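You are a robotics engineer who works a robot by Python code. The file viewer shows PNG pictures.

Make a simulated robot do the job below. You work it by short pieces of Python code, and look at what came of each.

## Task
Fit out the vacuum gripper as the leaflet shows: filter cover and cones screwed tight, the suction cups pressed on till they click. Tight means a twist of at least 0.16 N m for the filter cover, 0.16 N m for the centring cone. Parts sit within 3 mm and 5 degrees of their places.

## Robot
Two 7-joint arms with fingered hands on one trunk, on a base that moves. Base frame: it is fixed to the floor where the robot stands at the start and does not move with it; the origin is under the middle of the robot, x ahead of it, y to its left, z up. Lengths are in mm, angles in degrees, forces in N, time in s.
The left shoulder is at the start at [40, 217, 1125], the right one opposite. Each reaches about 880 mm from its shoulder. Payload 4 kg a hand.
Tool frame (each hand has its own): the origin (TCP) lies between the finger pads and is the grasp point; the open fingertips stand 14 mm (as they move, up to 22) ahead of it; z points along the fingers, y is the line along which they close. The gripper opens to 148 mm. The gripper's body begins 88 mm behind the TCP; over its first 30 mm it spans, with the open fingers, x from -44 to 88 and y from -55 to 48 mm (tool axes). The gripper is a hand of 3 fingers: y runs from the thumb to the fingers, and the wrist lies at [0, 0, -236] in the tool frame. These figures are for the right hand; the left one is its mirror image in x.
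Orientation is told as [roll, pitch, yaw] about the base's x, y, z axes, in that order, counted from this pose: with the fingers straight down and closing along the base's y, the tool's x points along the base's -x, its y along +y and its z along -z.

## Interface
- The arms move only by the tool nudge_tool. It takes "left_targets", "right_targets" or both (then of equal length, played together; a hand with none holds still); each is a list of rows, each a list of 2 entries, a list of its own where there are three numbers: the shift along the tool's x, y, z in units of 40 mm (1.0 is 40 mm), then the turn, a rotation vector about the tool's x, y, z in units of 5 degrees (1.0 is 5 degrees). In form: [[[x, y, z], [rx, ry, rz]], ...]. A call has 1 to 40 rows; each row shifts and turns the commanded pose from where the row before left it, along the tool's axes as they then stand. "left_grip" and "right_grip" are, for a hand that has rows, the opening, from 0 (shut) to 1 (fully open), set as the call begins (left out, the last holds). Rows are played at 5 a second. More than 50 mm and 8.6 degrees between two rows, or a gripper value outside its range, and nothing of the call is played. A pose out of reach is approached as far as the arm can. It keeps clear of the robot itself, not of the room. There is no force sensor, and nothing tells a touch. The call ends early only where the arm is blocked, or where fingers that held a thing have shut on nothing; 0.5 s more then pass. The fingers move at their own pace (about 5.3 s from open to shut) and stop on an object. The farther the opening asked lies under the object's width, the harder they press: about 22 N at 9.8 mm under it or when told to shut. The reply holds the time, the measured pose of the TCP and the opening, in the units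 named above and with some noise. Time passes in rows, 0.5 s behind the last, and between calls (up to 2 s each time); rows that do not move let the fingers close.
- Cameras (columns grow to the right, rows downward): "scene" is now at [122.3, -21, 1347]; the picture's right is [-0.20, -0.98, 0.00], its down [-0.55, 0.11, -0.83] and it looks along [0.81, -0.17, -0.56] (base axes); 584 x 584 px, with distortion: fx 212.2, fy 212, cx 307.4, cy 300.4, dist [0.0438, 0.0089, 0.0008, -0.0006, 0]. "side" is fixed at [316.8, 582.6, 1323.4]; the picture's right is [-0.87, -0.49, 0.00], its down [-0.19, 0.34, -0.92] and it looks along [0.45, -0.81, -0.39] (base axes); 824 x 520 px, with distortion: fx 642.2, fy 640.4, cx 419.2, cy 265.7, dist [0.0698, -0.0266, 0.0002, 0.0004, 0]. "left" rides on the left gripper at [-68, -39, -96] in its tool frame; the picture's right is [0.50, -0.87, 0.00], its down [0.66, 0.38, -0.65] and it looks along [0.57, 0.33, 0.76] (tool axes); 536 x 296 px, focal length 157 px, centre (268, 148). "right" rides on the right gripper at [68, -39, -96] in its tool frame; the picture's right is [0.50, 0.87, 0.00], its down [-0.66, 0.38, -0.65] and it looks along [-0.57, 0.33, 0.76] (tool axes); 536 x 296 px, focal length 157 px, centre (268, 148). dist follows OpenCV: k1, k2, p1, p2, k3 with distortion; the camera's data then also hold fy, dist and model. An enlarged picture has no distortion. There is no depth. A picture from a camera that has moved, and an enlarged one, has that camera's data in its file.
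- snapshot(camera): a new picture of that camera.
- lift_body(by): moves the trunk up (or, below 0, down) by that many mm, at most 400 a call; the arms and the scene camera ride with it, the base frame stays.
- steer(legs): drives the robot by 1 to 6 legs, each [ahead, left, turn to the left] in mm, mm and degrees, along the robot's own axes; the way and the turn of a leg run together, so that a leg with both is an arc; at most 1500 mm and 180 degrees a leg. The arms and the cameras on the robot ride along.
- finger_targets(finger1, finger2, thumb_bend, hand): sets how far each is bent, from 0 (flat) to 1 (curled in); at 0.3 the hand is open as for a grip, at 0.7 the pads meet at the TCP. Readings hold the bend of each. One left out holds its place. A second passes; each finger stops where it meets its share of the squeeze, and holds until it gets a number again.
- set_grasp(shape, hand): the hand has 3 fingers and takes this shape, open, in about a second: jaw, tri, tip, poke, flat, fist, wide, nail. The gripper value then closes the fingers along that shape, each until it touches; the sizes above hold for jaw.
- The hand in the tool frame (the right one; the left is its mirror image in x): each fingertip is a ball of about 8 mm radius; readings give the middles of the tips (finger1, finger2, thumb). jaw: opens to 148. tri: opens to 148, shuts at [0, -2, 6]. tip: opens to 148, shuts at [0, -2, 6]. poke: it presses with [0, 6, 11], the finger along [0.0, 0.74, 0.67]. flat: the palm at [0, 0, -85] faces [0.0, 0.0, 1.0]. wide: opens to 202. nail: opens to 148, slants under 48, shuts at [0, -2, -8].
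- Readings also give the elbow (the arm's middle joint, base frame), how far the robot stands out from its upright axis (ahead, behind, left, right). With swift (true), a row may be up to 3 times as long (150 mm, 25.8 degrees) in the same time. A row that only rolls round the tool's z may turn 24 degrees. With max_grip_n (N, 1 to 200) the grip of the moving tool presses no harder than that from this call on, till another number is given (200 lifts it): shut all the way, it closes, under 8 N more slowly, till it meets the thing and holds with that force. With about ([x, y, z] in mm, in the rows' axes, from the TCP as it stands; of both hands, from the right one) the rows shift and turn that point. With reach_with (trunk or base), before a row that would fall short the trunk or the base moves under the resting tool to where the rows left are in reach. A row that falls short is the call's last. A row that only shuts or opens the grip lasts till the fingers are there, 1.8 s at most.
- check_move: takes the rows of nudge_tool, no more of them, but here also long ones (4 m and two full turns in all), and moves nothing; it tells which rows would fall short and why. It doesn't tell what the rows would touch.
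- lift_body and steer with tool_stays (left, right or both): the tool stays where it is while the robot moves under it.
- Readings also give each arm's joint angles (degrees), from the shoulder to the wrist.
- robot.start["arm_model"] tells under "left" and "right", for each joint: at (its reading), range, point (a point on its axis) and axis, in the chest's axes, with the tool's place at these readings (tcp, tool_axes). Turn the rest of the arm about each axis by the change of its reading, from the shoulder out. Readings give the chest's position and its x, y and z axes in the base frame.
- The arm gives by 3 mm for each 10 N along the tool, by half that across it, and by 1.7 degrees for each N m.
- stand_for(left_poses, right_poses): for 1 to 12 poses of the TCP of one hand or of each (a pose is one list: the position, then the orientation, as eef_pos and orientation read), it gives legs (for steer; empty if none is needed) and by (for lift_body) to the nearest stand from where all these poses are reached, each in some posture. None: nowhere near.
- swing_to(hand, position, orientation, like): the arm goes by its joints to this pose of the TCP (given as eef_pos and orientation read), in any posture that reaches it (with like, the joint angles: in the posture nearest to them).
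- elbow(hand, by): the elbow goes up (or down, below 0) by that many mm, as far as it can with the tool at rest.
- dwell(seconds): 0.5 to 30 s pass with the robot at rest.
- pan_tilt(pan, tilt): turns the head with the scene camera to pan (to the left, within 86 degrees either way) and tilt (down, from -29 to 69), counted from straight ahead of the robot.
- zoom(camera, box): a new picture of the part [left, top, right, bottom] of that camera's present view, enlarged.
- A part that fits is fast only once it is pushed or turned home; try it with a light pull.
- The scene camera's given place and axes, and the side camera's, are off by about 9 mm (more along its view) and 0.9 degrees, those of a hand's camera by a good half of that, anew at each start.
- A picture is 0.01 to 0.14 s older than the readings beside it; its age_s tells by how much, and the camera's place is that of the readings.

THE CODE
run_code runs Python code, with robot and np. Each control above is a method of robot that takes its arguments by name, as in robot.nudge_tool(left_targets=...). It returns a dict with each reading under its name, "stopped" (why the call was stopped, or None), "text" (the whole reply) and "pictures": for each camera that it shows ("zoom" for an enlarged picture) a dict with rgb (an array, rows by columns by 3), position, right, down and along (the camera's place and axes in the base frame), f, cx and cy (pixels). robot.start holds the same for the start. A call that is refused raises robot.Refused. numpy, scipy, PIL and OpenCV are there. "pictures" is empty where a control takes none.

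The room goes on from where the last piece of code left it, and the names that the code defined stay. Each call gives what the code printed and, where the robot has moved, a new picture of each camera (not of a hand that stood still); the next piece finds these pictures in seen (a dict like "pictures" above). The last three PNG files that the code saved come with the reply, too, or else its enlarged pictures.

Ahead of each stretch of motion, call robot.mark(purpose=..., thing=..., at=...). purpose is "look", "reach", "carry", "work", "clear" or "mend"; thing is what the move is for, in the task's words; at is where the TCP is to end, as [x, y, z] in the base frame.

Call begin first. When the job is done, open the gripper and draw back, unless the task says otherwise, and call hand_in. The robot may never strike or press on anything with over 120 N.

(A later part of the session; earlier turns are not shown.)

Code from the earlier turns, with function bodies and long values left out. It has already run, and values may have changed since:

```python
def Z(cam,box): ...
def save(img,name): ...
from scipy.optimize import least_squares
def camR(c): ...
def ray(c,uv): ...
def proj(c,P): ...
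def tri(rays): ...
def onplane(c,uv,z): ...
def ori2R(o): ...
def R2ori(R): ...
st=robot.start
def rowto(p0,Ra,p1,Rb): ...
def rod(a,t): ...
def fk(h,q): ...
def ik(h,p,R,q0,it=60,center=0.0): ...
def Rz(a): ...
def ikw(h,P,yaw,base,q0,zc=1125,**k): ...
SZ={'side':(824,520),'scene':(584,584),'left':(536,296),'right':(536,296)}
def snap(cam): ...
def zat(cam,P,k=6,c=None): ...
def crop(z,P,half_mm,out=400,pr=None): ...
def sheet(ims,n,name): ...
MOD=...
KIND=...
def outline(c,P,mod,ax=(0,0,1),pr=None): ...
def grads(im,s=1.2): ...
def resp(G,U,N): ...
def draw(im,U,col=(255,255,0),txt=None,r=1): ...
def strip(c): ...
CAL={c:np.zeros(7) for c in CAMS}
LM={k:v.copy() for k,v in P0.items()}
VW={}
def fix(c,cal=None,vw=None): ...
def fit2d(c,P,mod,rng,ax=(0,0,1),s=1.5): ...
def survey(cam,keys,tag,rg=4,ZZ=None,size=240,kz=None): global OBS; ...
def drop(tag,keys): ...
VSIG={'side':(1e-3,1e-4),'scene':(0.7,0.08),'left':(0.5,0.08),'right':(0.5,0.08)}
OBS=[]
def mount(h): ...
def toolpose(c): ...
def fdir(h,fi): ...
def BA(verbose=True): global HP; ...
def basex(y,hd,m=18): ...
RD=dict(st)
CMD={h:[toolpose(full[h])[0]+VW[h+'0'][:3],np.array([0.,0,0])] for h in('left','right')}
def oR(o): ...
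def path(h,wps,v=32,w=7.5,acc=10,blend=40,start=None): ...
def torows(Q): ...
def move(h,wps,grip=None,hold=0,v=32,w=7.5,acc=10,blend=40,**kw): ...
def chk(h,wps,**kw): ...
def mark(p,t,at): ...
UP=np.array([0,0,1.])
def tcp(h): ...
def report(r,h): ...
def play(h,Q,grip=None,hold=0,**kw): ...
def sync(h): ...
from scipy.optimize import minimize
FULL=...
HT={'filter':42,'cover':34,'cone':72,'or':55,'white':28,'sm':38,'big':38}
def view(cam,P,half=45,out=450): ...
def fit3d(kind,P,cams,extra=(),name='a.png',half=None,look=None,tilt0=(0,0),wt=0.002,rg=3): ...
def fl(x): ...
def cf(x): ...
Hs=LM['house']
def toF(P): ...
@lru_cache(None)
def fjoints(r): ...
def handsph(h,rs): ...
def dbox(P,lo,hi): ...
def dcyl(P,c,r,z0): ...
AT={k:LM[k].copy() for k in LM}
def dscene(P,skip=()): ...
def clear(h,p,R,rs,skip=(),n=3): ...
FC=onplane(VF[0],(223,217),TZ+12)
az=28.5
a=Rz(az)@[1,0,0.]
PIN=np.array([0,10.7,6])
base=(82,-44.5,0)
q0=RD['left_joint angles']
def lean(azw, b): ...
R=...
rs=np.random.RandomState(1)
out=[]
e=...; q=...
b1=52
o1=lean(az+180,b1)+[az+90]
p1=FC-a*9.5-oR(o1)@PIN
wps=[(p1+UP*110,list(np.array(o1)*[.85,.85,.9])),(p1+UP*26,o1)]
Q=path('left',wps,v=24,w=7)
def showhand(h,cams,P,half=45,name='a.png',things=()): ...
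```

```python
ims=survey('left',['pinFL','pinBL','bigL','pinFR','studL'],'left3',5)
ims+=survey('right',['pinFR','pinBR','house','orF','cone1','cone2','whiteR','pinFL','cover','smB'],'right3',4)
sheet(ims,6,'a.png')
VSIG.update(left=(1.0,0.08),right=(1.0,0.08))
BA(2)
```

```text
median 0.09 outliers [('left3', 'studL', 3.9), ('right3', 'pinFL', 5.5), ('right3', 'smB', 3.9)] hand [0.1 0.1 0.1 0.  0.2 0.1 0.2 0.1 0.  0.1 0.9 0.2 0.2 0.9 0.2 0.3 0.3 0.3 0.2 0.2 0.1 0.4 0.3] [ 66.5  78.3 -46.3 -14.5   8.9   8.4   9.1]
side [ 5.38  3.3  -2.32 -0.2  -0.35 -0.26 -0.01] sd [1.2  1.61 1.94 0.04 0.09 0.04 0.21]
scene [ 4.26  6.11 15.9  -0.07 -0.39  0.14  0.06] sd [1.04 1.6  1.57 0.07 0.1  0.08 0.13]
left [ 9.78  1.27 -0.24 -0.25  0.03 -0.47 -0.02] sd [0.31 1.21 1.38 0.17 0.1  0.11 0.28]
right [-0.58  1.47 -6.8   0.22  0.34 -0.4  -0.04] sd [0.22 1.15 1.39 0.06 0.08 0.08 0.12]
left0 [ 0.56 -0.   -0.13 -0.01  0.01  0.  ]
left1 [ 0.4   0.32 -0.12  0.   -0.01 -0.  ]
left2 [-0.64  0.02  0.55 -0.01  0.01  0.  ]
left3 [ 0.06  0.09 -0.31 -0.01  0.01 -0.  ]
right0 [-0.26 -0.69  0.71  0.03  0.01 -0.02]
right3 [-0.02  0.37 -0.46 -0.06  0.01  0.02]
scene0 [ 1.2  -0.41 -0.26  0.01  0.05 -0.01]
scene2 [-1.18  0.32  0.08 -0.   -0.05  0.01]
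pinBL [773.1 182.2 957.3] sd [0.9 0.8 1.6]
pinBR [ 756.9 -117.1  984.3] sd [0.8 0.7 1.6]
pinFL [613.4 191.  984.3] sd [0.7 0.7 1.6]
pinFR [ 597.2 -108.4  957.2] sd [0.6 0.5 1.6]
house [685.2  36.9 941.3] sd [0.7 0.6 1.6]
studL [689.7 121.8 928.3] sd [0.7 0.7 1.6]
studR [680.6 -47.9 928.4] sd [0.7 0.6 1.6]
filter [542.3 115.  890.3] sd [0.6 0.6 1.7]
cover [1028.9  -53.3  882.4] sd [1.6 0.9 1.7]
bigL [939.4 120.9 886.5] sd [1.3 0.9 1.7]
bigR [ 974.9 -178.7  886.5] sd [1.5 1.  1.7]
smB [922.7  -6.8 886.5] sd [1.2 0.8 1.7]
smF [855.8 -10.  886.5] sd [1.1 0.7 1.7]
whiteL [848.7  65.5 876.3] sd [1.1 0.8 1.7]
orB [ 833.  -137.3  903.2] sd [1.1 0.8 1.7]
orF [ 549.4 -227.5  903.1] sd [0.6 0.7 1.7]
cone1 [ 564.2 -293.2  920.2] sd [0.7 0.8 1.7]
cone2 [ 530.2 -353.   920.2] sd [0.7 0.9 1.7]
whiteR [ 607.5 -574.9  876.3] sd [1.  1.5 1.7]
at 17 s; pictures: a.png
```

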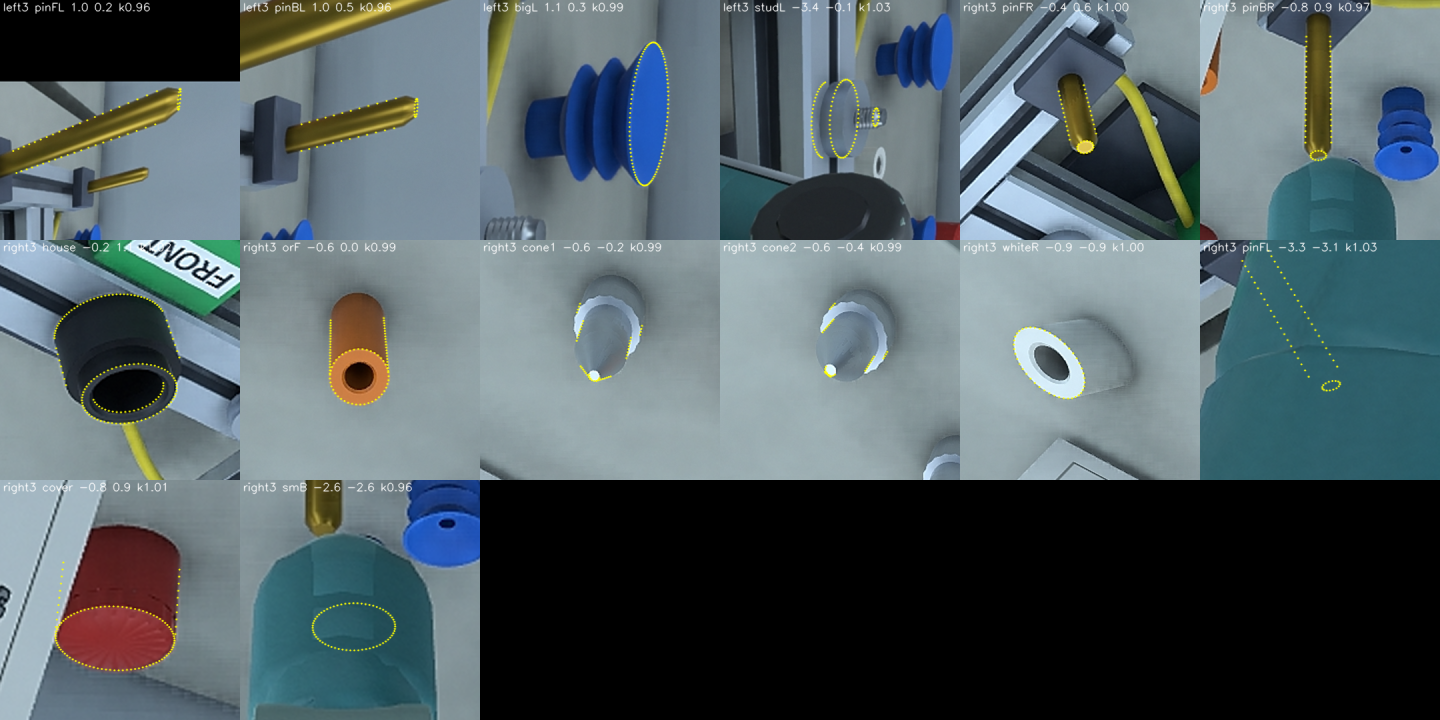

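```python
drop('left3',['studL']);drop('right3',['pinFL','smB'])
TZ=LM['filter'][2]-42;Hs=LM['house']
vs_=view('side',FC,40);vl_=view('left',FC,40)
GF=[grads(v['rgb'],2) for v in(vs_,vl_)];VF=[vs_,vl_]
x0=np.r_[FC[:2]+a[:2],az]
s=minimize(lambda x:cf(np.r_[x[:2],TZ+12,x[2]]),x0,method='Nelder-Mead',options=dict(initial_simplex=np.vstack([x0,x0+np.eye(3)*.7])));print(s.x)
FC=np.r_[s.x[:2],TZ+12]
if np.linalg.norm(s.x-x0)<3:
    sync('left');p1=FC-a*9.5-oR(o1)@PIN
    r=move('left',[(p1,o1)],v=10,acc=5)
showhand('left',['side','left'],FC,half=35,things=[('filter',FC-21*a,-a)])
```

```text
[541.9 131.   27.9]
t 19.0 stop None | pos [534.2, 126.7, 873.4] ori [-52.0, 0.0, 118.7] w 39.6 | cam-tcp [534.1 128.  874.8] [-52.01, 0.0, 118.73] | cmd [535.2 127.3 872.4] [ 24.8 -45.7 118.5] 
   q [112.6, 2.9, -143.4, 137.7, -164.0, 109.9, 135.0] elbow [469.3, 171.1, 1245.7] tips [[-24.1, 13.7, 6.2], [24.2, 12.5, 5.5], [0.0, -27.8, 6.4]] chest [85.6, -44.1, 1124.4]
tips [[519.4 147.4 860.2]
 [542.8 105.2 861.6]
 [553.5 138.7 892.8]]
at 19 s; pictures: scene, left, side, a.png
```

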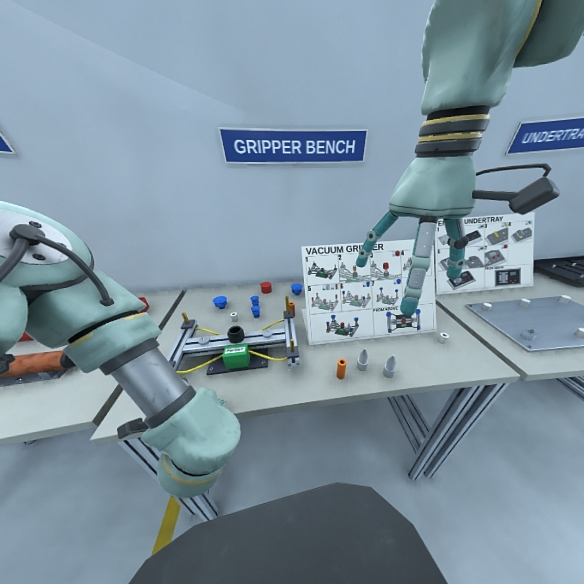

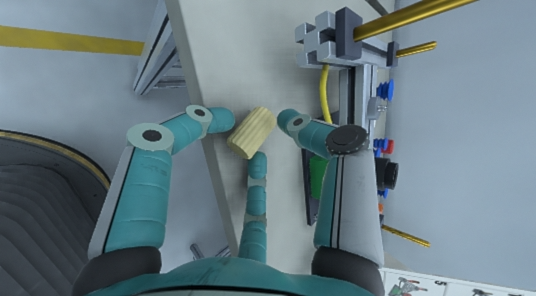

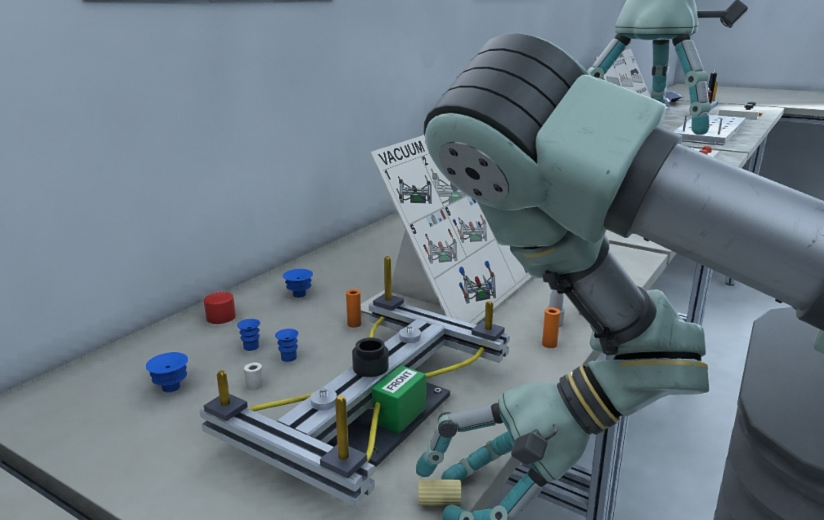

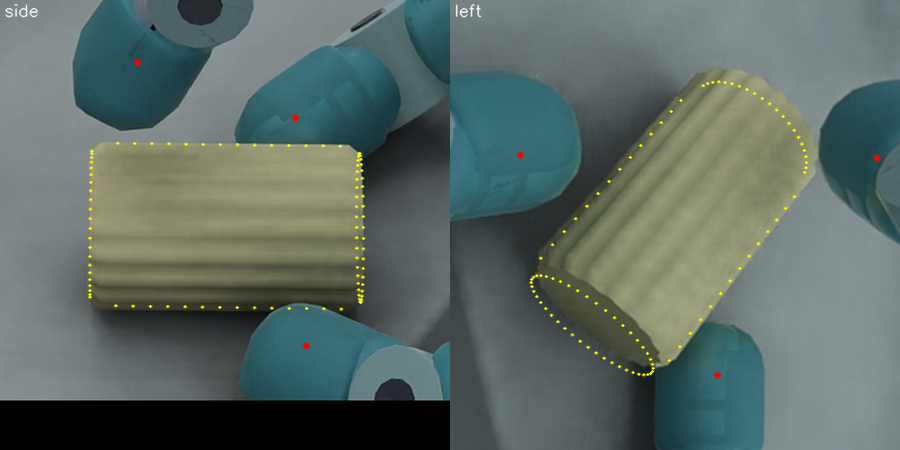

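```python
NT=[10]
def loc(cam,keys,rg=4,name='b.png',sig=(1.2,0.06)):
    NT[0]+=1;tag=cam+str(NT[0]);ims=survey(cam,keys,tag,rg);obs=[o for o in OBS if o['tag']==tag]
    def rep(x):
        out=[]
        for o in obs:
            c=fix(o['c'],vw=x);out.append((proj(c,LM[o['k']])-o['uv'])*((LM[o['k']]-c['position'])@c['along'])/c['f'])
        return np.array(out)
    s=least_squares(lambda x:np.r_[rep(x).ravel()/0.25,x[:3]/sig[0],x[3:]/sig[1]],np.zeros(6),loss='soft_l1',f_scale=2)
    VW[tag]=s.x;print(tag,'offset',np.round(s.x,2).tolist(),{o['k']:round(float(np.linalg.norm(e)),2) for o,e in zip(obs,rep(s.x))})
    for o,e in zip(obs,rep(s.x)):o['ok']=np.linalg.norm(e)<0.9
    if name:sheet(ims,min(6,len(ims)),name)
    return s.x
x=loc('left',['pinBL','house','pinFR','bigL','smF','cover'])
print(tcp('left')[0]+x[:3], snap('left')['age_s'])
```

```text
left11 offset [-0.47, -0.74, -2.03, -0.12, -0.02, -0.02] {'pinBL': 0.19, 'house': 0.21, 'bigL': 0.18, 'smF': 0.49, 'cover': 0.44}
[533.7 127.3 872.8] 0.053
at 19 s; pictures: b.png
```

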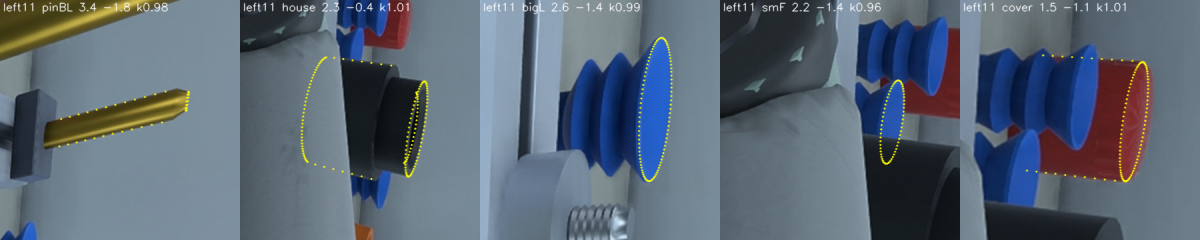

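```python
r=robot.finger_targets(finger1=0.655,finger2=0.655,thumb_bend=0.555,hand='left');report(r,'left');print(r['left_bend'],[k for k in r if k not in st])
showhand('left',['side','left'],FC,half=35,things=[('filter',FC-21*a,-a)])
r=move('left',[(p1+UP*14,o1)],v=8,acc=4);print(r['left_bend'])
showhand('left',['side','left'],FC+UP*14,half=35,things=[('filter',FC-21*a+UP*14,-a)],name='b.png')
```

```text
t 19.9 stop None | pos [535.6, 127.7, 872.2] ori [-52.0, 0.0, 118.7] w 35.8 | cam-tcp [533.2 126.6 870.9] [-51.93, 0.03, 118.74] | cmd [535.2 127.3 872.4] [ 24.8 -45.7 118.5] 
   q [112.5, 3.0, -143.5, 137.6, -164.1, 109.9, 135.0] elbow [467.4, 174.4, 1242.4] tips [[-19.9, 11.0, 7.1], [20.0, 11.8, 6.8], [0.2, -35.0, 6.3]] chest [85.7, -44.1, 1124.3]
[0.62, 0.62, 0.56] []
tips [[522.6 143.5 857.9]
 [541.2 108.2 857.4]
 [556.6 139.2 894.6]]
t 21.4 stop None | pos [536.8, 128.8, 885.7] ori [-52.0, 0.0, 118.7] w 34.7 | cam-tcp [535.3 127.5 885.2] [-52.01, -0.02, 118.67] | cmd [535.2 127.3 886.4] [ 24.8 -45.7 118.5] 
   q [114.5, 4.0, -142.1, 138.5, -162.5, 109.5, 133.8] elbow [463.9, 175.6, 1255.8] tips [[-17.9, 10.5, 8.1], [19.0, 11.0, 7.9], [0.2, -35.0, 6.3]] chest [85.8, -44.0, 1124.3]
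[0.62, 0.62, 0.56]
tips [[526.6 143.1 872. ]
 [543.9 110.5 871.7]
 [558.6 140.  908.9]]
at 21 s; pictures: scene, left, side, a.png, b.png
```

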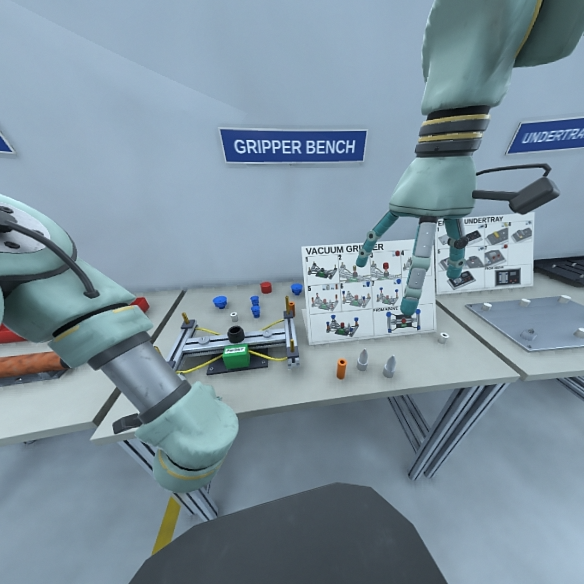

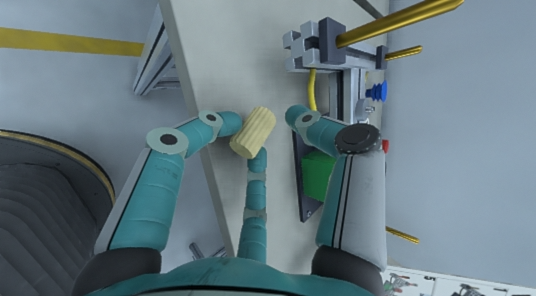

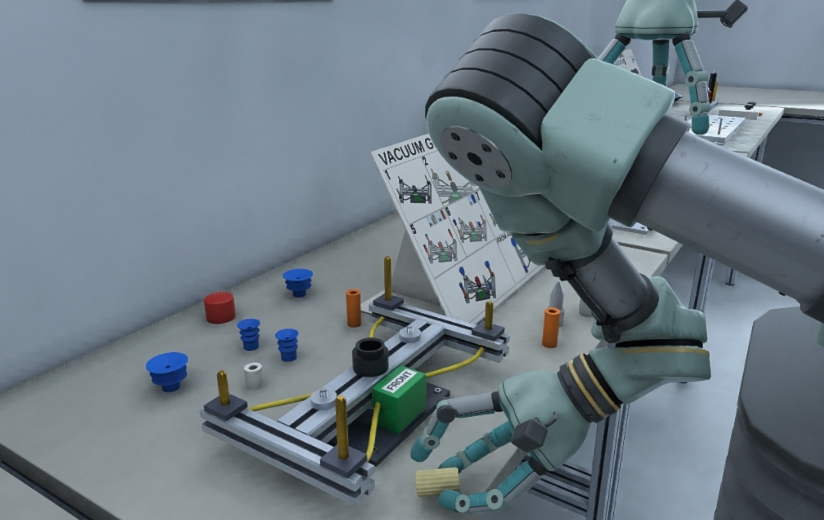

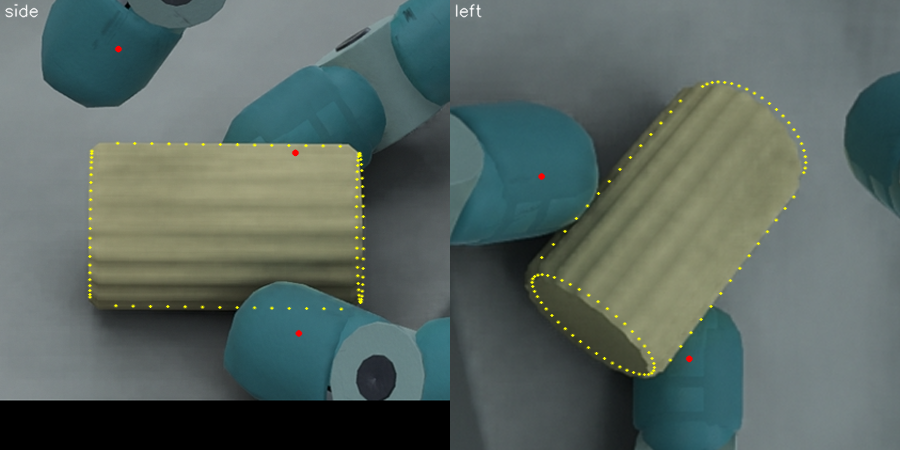

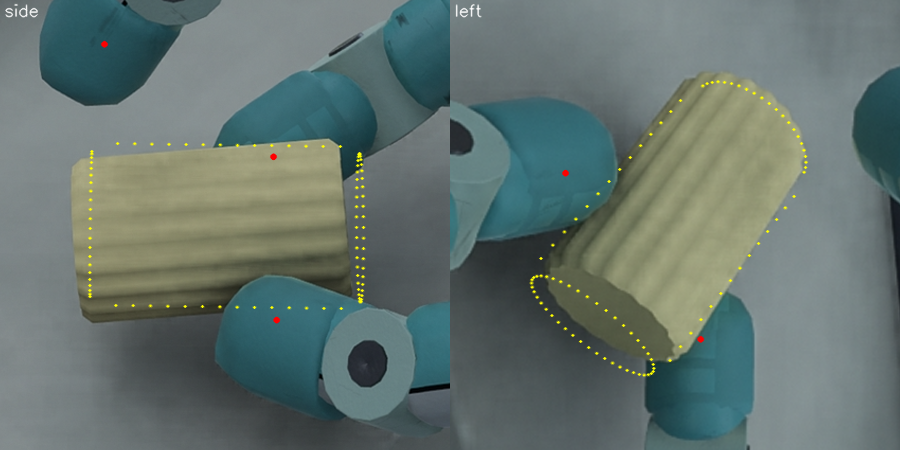

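```python
def view(cam,P,half=45,out=450,vw=None):
    c0=snap(cam);W,H=SZ[cam];d=(P-c0['position'])@c0['along']
    z=zat(cam,P,k=float(np.clip(H/(2.1*half*c0['f']/d),1.3,6)),c=fix(c0,vw=vw))
    return fix(crop(z,P,half,out,pr=lambda a,b:proj(fix(a,vw=vw),b)),vw=vw)
def fitpose(kind,T0,ax0,V,extra=(),name='a.png',rg=3,wt=0.0004,n=7,mod=None):
    H=HT[kind];mod=mod or FULL[kind];ax0=np.array(ax0,float);ax0/=np.linalg.norm(ax0)
    e1=np.cross([0,1,0.],ax0);e1/=np.linalg.norm(e1);e2=np.cross(ax0,e1)
    def axis(x):a=ax0+np.radians(x[3])*e1+np.radians(x[4])*e2;return a/np.linalg.norm(a)
    def top(x):return x[:3]+axis(x)*H/2
    x0=np.r_[T0-ax0*H/2,0,0]
    def cost(x,Gs):
        t=0
        for v,G in zip(V,Gs):
            U,N=outline(v,top(x),mod,axis(x));t-=resp(G,U[None],N).mean()
        return t+wt*np.sum((x-x0)**2)
    rs=np.random.RandomState(0);G1=[grads(v['rgb'],3.5) for v in V];G2=[grads(v['rgb'],1.5) for v in V];out=[]
    for i in range(n):
        x=x0+(rs.randn(5)*rg*0.6 if i else 0)
        for Gs,sp in((G1,1.),(G2,.3)):
            s=minimize(cost,x,args=(Gs,),method='Nelder-Mead',options=dict(initial_simplex=np.vstack([x,x+np.eye(5)*sp]),xatol=.02,fatol=1e-4,maxfev=350));x=s.x
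        out.append((s.fun,x))
    x=min(out,key=lambda a:a[0])[1];a=axis(x);T=top(x);B=T-a*H;ims=[]
    for v in V:
        im=draw(v['rgb'],outline(v,T,mod,a)[0],txt=v['cam'])
        for k in extra:im=draw(im,outline(v,LM[k],MOD[KIND[k]])[0],(255,0,255))
        ims.append(im)
    sheet(ims,len(ims),name)
    print(kind,'top',T,'bottom',B,'lean',np.degrees(a[:2]))
    if extra:print('  bottom - %s'%extra[0],B-LM[extra[0]])
    return T,B,a
x=loc('left',['pinBL','house','pinFR','bigL','smF','cover'],name=None)
V=[view('side',FC+UP*14,35),view('left',FC+UP*14,35,vw=x)]
T,B,ax=fitpose('filter',FC-19*a+UP*15,-a+UP*.1,V)
def tcpw(h,x):
    c=snap(h);return toolpose(fix(c,cal=np.zeros(7),vw=x))
p,R=tcpw('left',x);Bt=R.T@(B-p);At=R.T@ax;print(p,'bottom in tool',Bt,'axis in tool',np.round(At,3).tolist())
pin=np.mean(RD['left_fingertips'][:2],0);print('pinch along from bottom',(pin-Bt)@At,'off axis',pin-Bt-At*((pin-Bt)@At))
def upright(At,yaw):
    s=least_squares(lambda t:(oR([t[0],t[1],yaw])@At)[:2],[0,0]);return np.array([s.x[0],s.x[1],yaw])
for yw in(205,215,225):
    o2=upright(At,yw);p2=Hs-UP*20-oR(o2)@Bt;print(o2,p2,clear('left',p2,oR(o2),[21.4,21.4,35],['filter'],5))
```

```text
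left12 offset [-3.19, -0.76, 0.77, -0.1, -0.0, 0.2] {'pinBL': 0.46, 'house': 2.12, 'bigL': 0.13, 'smF': 1.68, 'cover': 0.7}
filter top [526.2 120.4 874. ] bottom [562.5 141.1 869.7] lean [-49.5 -28.3]
[532.2 126.8 886.1] bottom in tool [ 2.1 -7.7 36.4] axis in tool [0.015, 0.531, -0.847]
pinch along from bottom 33.82428416203262 off axis [-2.1  0.5  0.3]
[-28.7 -14.4 205. ] [677.3  47.4 956.1] [(7.1, 'house', 11), (9.1, 'housebody', 37), (13.2, 'beam', 37), (17.5, 'box', 37), (26.3, 'padL', 33)]
[-25.7 -19.1 215. ] [675.6  45.9 956.1] [(7.1, 'house', 11), (9.1, 'housebody', 37), (15.2, 'beam', 37), (17.5, 'box', 37), (35.3, 'padL', 33)]
[-22.  -23.3 225. ] [674.2  44.1 956.1] [(7.1, 'house', 11), (9.1, 'housebody', 37), (17.5, 'box', 37), (17.7, 'beam', 37), (44.8, 'padL', 35)]
at 21 s; pictures: a.png
```

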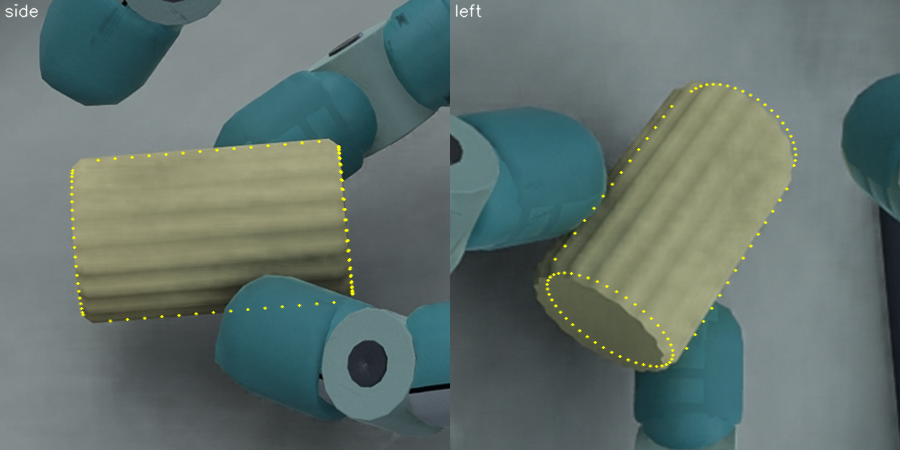

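```python
drop('left12',list(LM))
V=[V[0],view('left',FC+UP*14,35)]
T,B,ax=fitpose('filter',T,ax,V,name='b.png')
p,R=tcp('left');Bt=R.T@(B-p);At=R.T@ax;print(p,'bottom in tool',Bt,'axis in tool',np.round(At,3).tolist())
print('pinch along from bottom',(pin-Bt)@At,'off axis',pin-Bt-At*((pin-Bt)@At))
Z0=Z('left',[200,95,320,175])
o2=upright(At,210);p2=Hs+UP*8-oR(o2)@Bt
o1=np.array(o1);wps=[(p1+[8,-15,95],o1*.72+o2*.28),(p2+[-35,5,22],o1*.1+o2*.9),(p2,o2)]
Q=path('left',wps,v=22,w=6.5,acc=6,blend=50)
print(len(Q),min(clear('left',x[:3],oR(x[3:]),[21.4,21.4,35],['filter','table'],1) for x in Q),min((min(v[0] for k,v in dscene((x[:3]+oR(x[3:])@Bt)[None],['filter','table','house','housebody']).items())) for x in Q))
print(robot.check_move(left_targets=torows(Q))['text'])
```

```text
filter top [525.5 122.  876.1] bottom [561.8 142.7 871.9] lean [-49.5 -28.2]
[535.3 127.5 885.2] bottom in tool [-0.7 -8.3 32.3] axis in tool [0.018, 0.534, -0.845]
pinch along from bottom 30.78219188170069 off axis [0.7 2.7 1.7]
22 [(16.3, 'house', 37)] 38.25940009685564
every row is in reach
left fingertips at the last pose, as now bent (base frame): [[672.0, 26.0, 979.0], [704.0, 44.0, 980.0], [668.0, 69.0, 957.0]]
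at 21 s; pictures: scene, side, b.png
```

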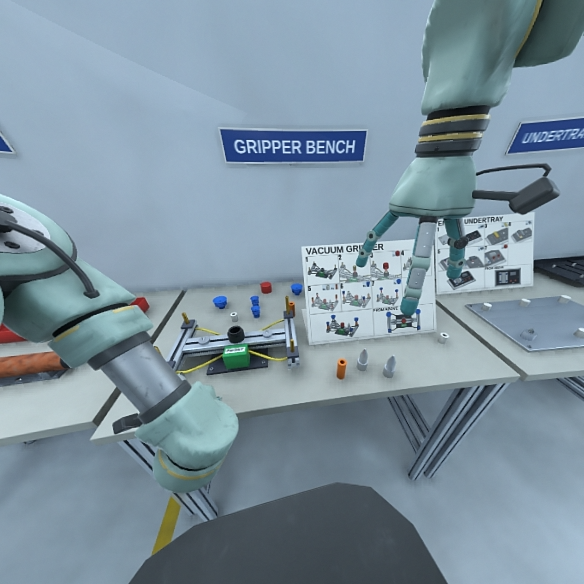

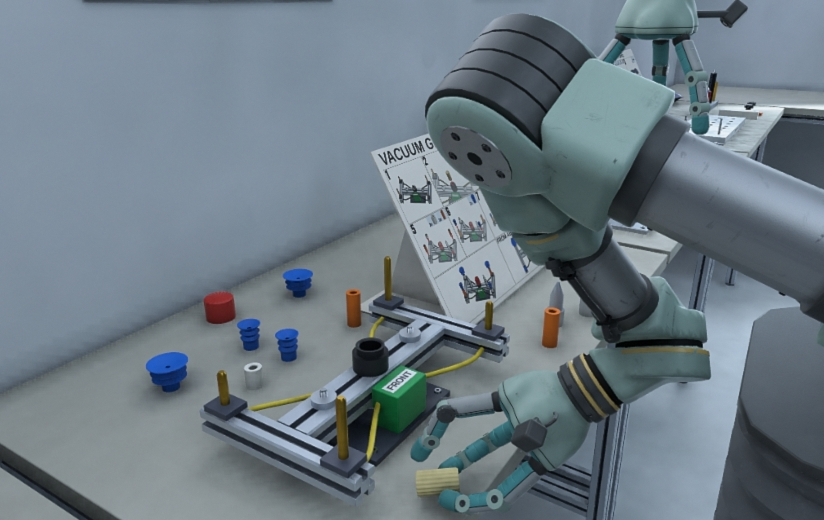

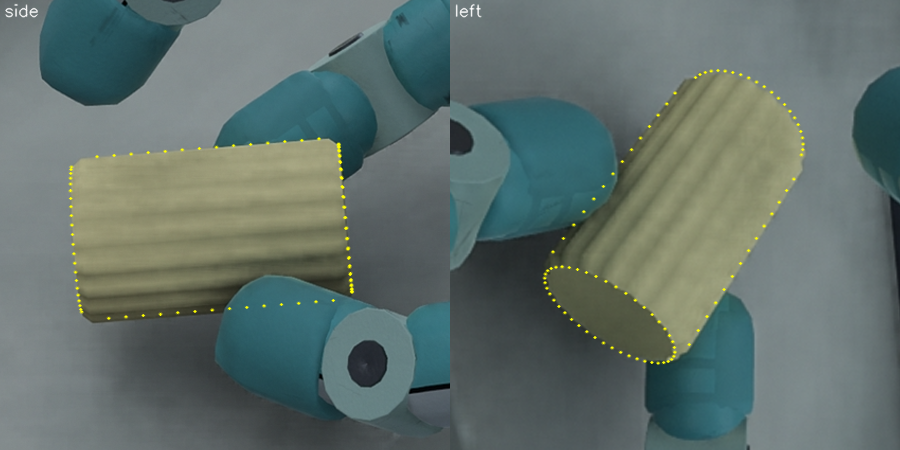

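```python
mark('carry','filter',p2-UP*30)
r=play('left',Q)
Z1=Z('left',[200,95,320,175]);save(np.hstack([Z0['rgb'],Z1['rgb']]),'b.png')
V=[view(c,Hs+UP*15,42) for c in('side','scene','left','right')]
T,B,ax=fitpose('filter',Hs+UP*50,UP,V,extra=['house'])
```

```text
t 26.8 stop None | pos [681.4, 46.8, 980.7] ori [32.5, 0.9, -149.5] w 34.7 | cam-tcp [680.9  46.1 980.7] [32.26, 0.87, -149.6] | cmd [680.1  45.8 981.1] [-27.4 -17.1 210. ] 
   q [94.6, 36.7, -86.8, 92.8, -105.9, 74.5, 155.4] elbow [429.5, 367.1, 1149.1] tips [[-17.9, 10.5, 8.1], [19.0, 11.0, 7.9], [0.2, -35.0, 6.3]] chest [85.8, -44.9, 1124.8]
filter top [686.2  36.9 990.6] bottom [685.3  37.7 948.6] lean [ 1.3 -1.1]
  bottom - house [0.1 0.7 7.3]
at 27 s; pictures: scene, left, side, b.png, a.png
```

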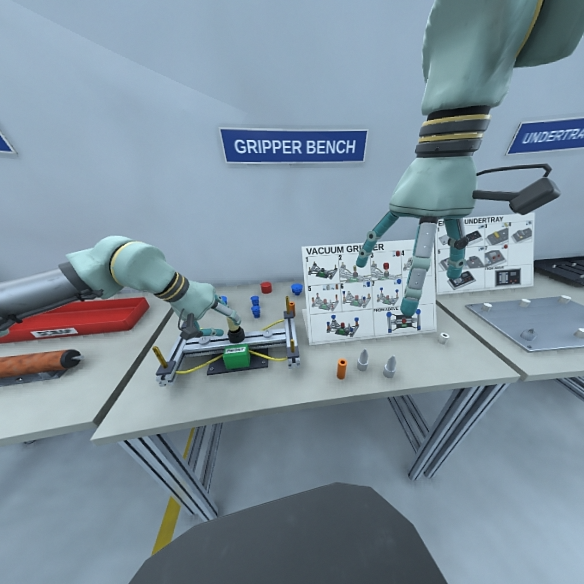

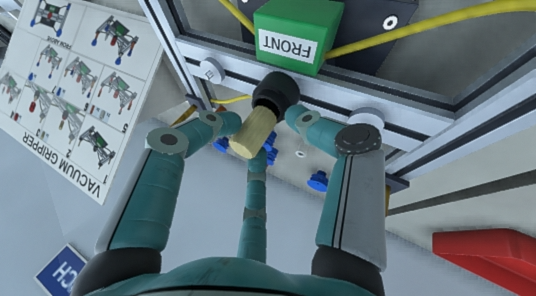

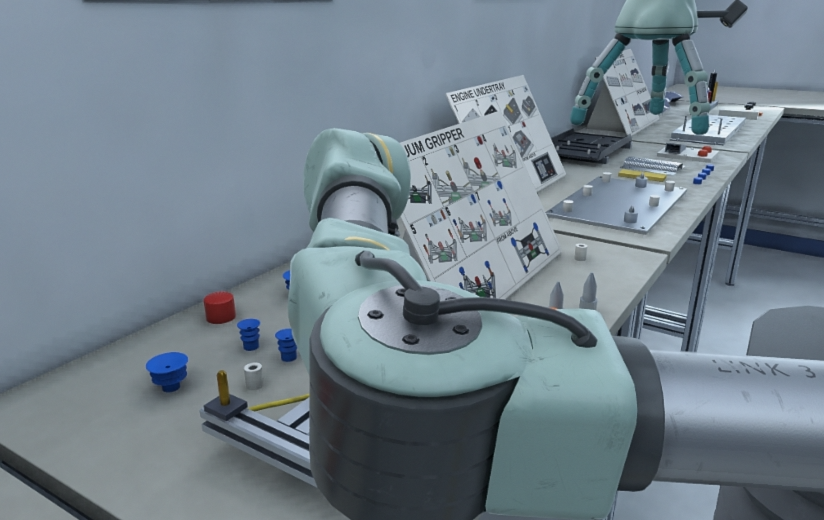

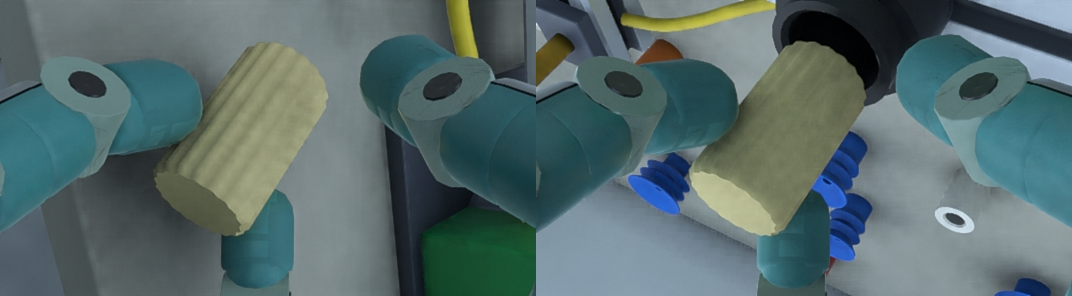

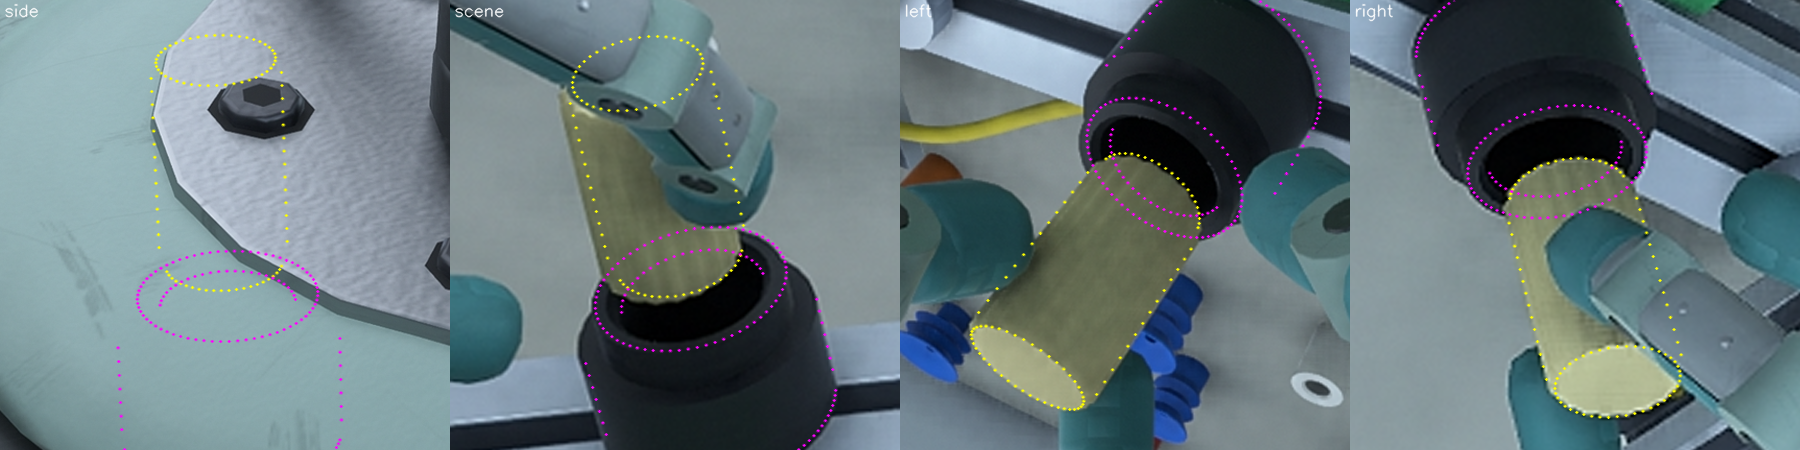

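```python
def tie(v,P,mod,rg=3):
    d=(P-v['position'])@v['along'];sc=v['f']/d
    o,_,_=fit2d(v,P,mod,rg*sc);w=dict(v);w['position']=v['position']-(o[0]*v['right']+o[1]*v['down'])/sc
    print('tie',v['cam'],np.round(o/sc,1),end='; ');return w
V=[tie(v,Hs,MOD['house']) for v in V[1:]]
T,B,ax=fitpose('filter',T,ax,V,extra=['house'])
def corrected(h,B,ax,Bnew,gain=1.0):
    # pose that puts the held part's bottom at Bnew, upright
    p,o=CMD[h];R=oR(o);pm=tcp(h)[0];Bt=R.T@(B-pm);At=R.T@(UP+(ax-UP)*gain)
    on=upright(At,o[2]);return p+(Bnew-B)+R@Bt-oR(on)@Bt,on
pa,oa=corrected('left',B,ax,Hs+UP*3)
print(pa,oa)
assert np.linalg.norm((B-Hs)[:2])<2.5
r=move('left',[(pa,oa),(pa-UP*23,oa)],v=4,acc=3,blend=1)
V=[tie(view(c,Hs+UP*5,42),Hs,MOD['house']) for c in('scene','left','right')]
T,B,ax=fitpose('filter',Hs+UP*22,UP,V,extra=['house'],name='b.png',mod=[('c',11,0,'full'),('s',12,-2,12,-20)])
```

```text
tie scene [-0.4  0.3]; tie left [-1.5  0.7]; tie right [-0.3  0.5]; filter top [686.4  38.  989.3] bottom [685.4  38.8 947.4] lean [ 1.4 -1.1]
  bottom - house [0.2 1.8 6.1]
[679.1  44.6 977.7] [-28.5 -18.5 210. ]
t 28.7 stop None | pos [680.0, 46.0, 953.3] ori [33.6, 1.4, -149.7] w 34.7 | cam-tcp [679.3  45.8 953.7] [33.59, 1.56, -149.71] | cmd [679.1  44.6 954.7] [-28.5 -18.5 210. ] 
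   q [91.2, 37.7, -86.8, 94.8, -108.4, 70.6, 157.5] elbow [428.8, 369.6, 1131.0] tips [[-17.9, 10.5, 8.1], [19.0, 11.0, 7.9], [0.2, -35.0, 6.3]] chest [85.8, -44.9, 1124.8]
tie scene [-0.4  0.3]; tie left [-0.8  0.5]; tie right [-0.3  0.2]; filter top [684.9  37.2 962.9] bottom [685.8  37.7 920.9] lean [-1.2 -0.6]
  bottom - house [  0.7   0.7 -20.4]
at 29 s; pictures: scene, left, side, a.png, b.png
```

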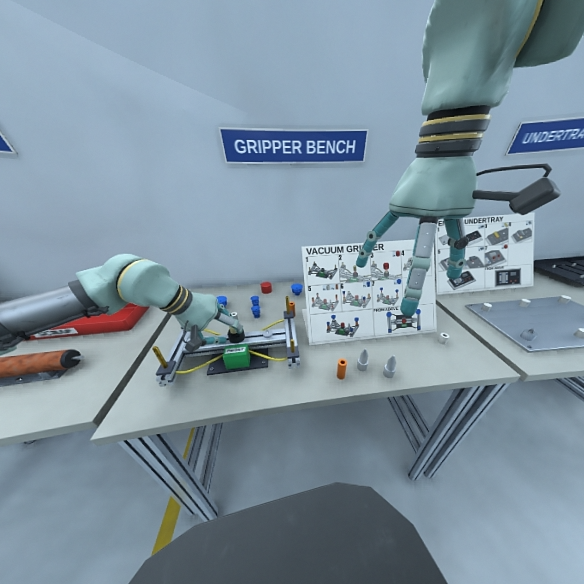

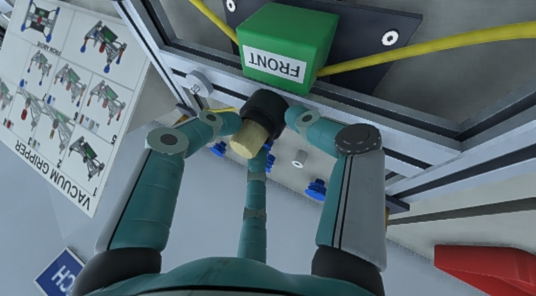

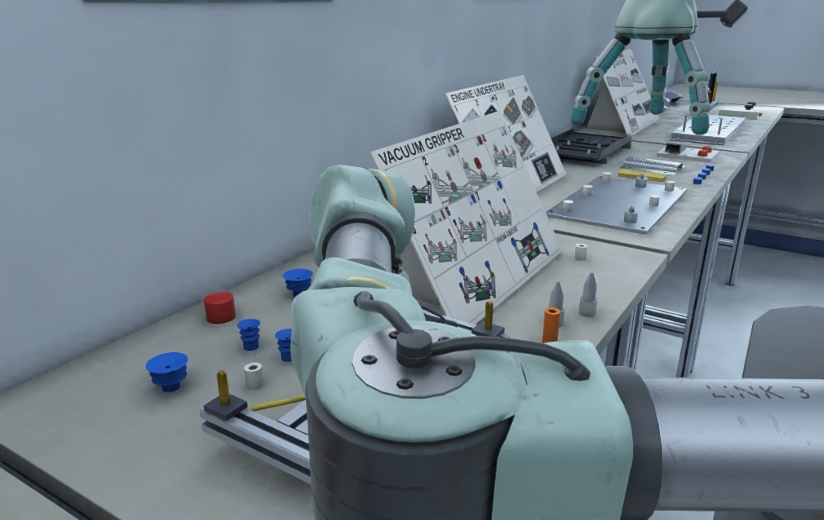

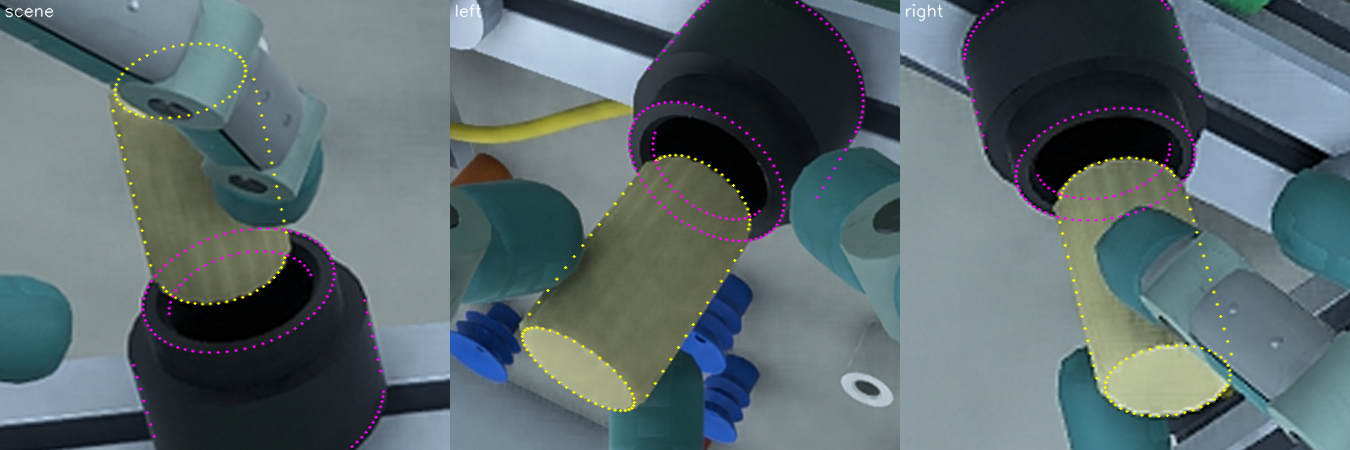

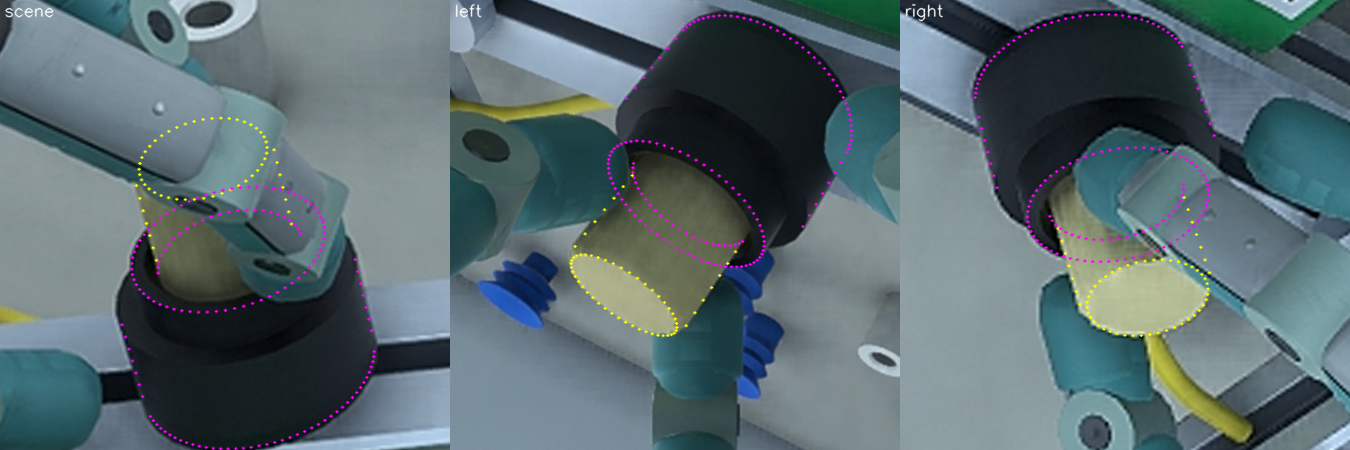

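```python
pc,oc=CMD['left'];pe=np.array([705,35,1035.])
mark('clear','filter',pe)
Q=path('left',[(pc+UP*50,oc),(pe,[0,0,185])],v=20,w=7,acc=7,blend=20)
print(min(clear('left',x[:3],oR(x[3:]),[35]*3,['filter','table'],1) for x in Q))
Q=np.vstack([Q[:1]]*3+[Q])
r=play('left',Q,grip=58)
V=[tie(view(c,Hs+UP*0,42),Hs,MOD['house']) for c in('side','scene','right')]
T,B,ax=fitpose('filter',Hs+UP*17,UP,V,extra=['house'],name='a.png',mod=[('c',11,0,'full'),('s',12,-2,12,-14)])
```

```text
[(5.1, 'housebody', 37)]
t 33.0 stop None | pos [705.7, 34.8, 1035.3] ori [0.2, 0.1, -175.0] w 58.1 | cam-tcp [ 706.2   35.  1035. ] [0.17, 0.08, -174.9] | cmd [ 705.   35. 1035.] [ -0.  -0. 185.] 
   q [111.0, 6.8, -108.5, 48.2, -101.1, 112.7, 96.7] elbow [466.5, 186.3, 1247.8] tips [[-31.7, 18.7, 5.7], [32.2, 17.5, 6.0], [-0.4, -36.6, 6.5]] chest [85.1, -44.5, 1125.1]
tie side [-0.   0.4]; tie scene [-0.5  0.6]; tie right [-0.3 -0.3]; filter top [685.2  37.5 956.6] bottom [684.8  37.6 914.6] lean [ 0.4 -0.1]
  bottom - house [ -0.3   0.6 -26.6]
at 33 s; pictures: scene, left, side, a.png
```

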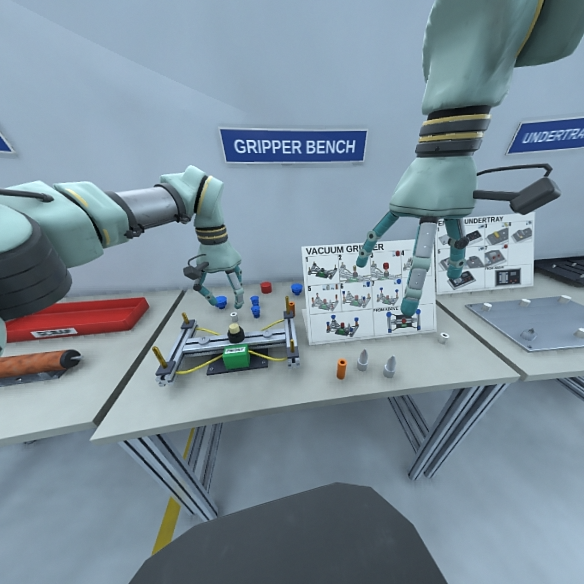

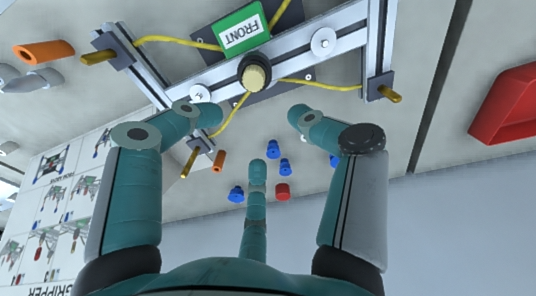

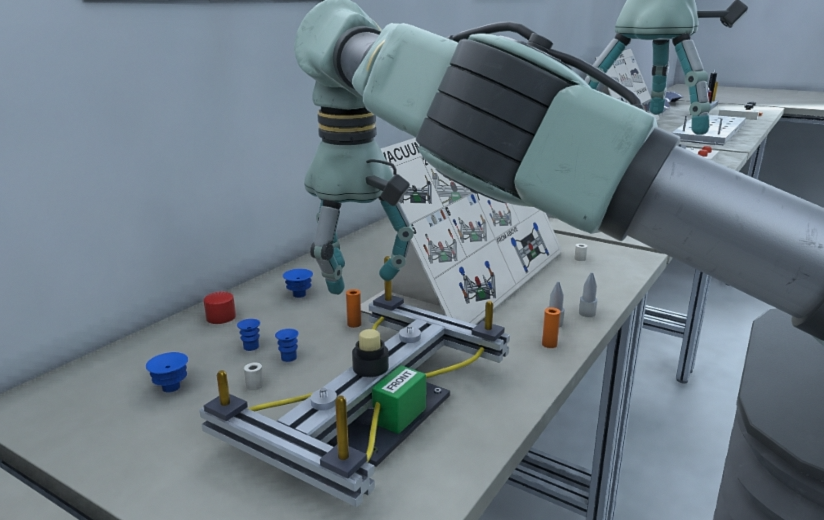

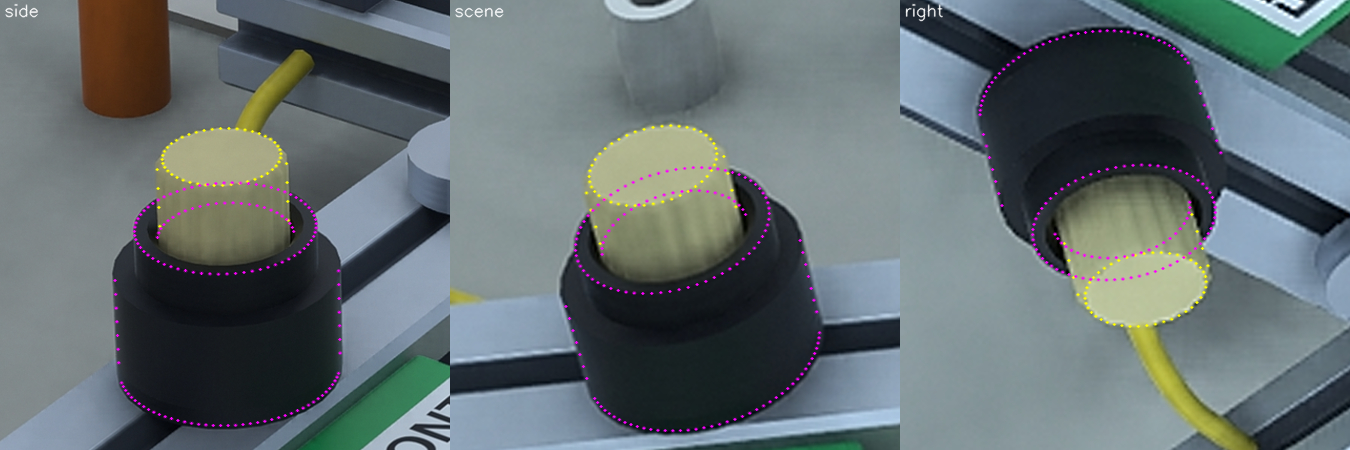

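```python
AT['filter']=T.copy()
x=loc('left',['pinFR','pinBL','pinBR','orB','smF','smB','cover','bigR','orF'],name='a.png')
BA(False);print(CAL['left'],LM['house'],LM['cover'])
def leg(cur,new):
    th=np.radians(new[2]-cur[2]);d=Rz(-cur[2]-np.degrees(th)/2)@[new[0]-cur[0],new[1]-cur[1],0]/np.sinc(th/2/np.pi)
    return [float(d[0]),float(d[1]),float(np.degrees(th))]
mark('reach','filter cover',LM['cover']-UP*8)
r=robot.steer(legs=[leg((82,-44.5,0),(216,-154,-50))],tool_stays='left');report(r,'left');print(r['robot x, y, heading'],r['chest axes'])
```

```text
left13 offset [-0.17, 0.34, -0.17, 0.01, -0.05, 0.15] {'pinFR': 0.11, 'pinBL': 0.16, 'pinBR': 0.17, 'orB': 0.09, 'smF': 0.07, 'smB': 0.12, 'cover': 0.06, 'bigR': 0.15, 'orF': 0.12}
median 0.08 outliers [] hand [0.1 0.1 0.1 0.  0.2 0.1 0.2 0.1 0.  0.1 0.9 0.2 0.2 0.9 0.2 0.3 0.3 0.3 0.2 0.1 0.2 0.5 0.3] [ 66.5  78.3 -47.5 -15.7   8.8   8.3   9.1]
[ 9.6  1.9 -1.1 -0.3  0.1 -0.5 -0. ] [685.2  36.8 942.7] [1028.8  -53.6  883.8]
t 38.6 stop None | pos [705.2, 38.0, 1034.9] ori [-0.1, -0.3, -175.0] w 58.1 | cam-tcp [ 704.7   36.  1035.3] [-0.09, -0.29, -174.97] | cmd [ 705.   35. 1035.] [ -0.  -0. 185.] 
   q [138.8, 79.4, -115.3, 119.2, -120.8, 134.1, 121.5] elbow [609.4, 287.6, 1187.2] tips [[-31.7, 18.7, 5.7], [32.2, 17.5, 6.0], [-0.4, -36.6, 6.5]] chest [191.8, -110.8, 1124.9]
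[194.1, -108.3, -35.6] [[0.813, -0.5823, -0.003], [0.5823, 0.813, -0.0012], [0.0031, -0.0008, 1.0]]
at 39 s; pictures: scene, right, side, a.png
```

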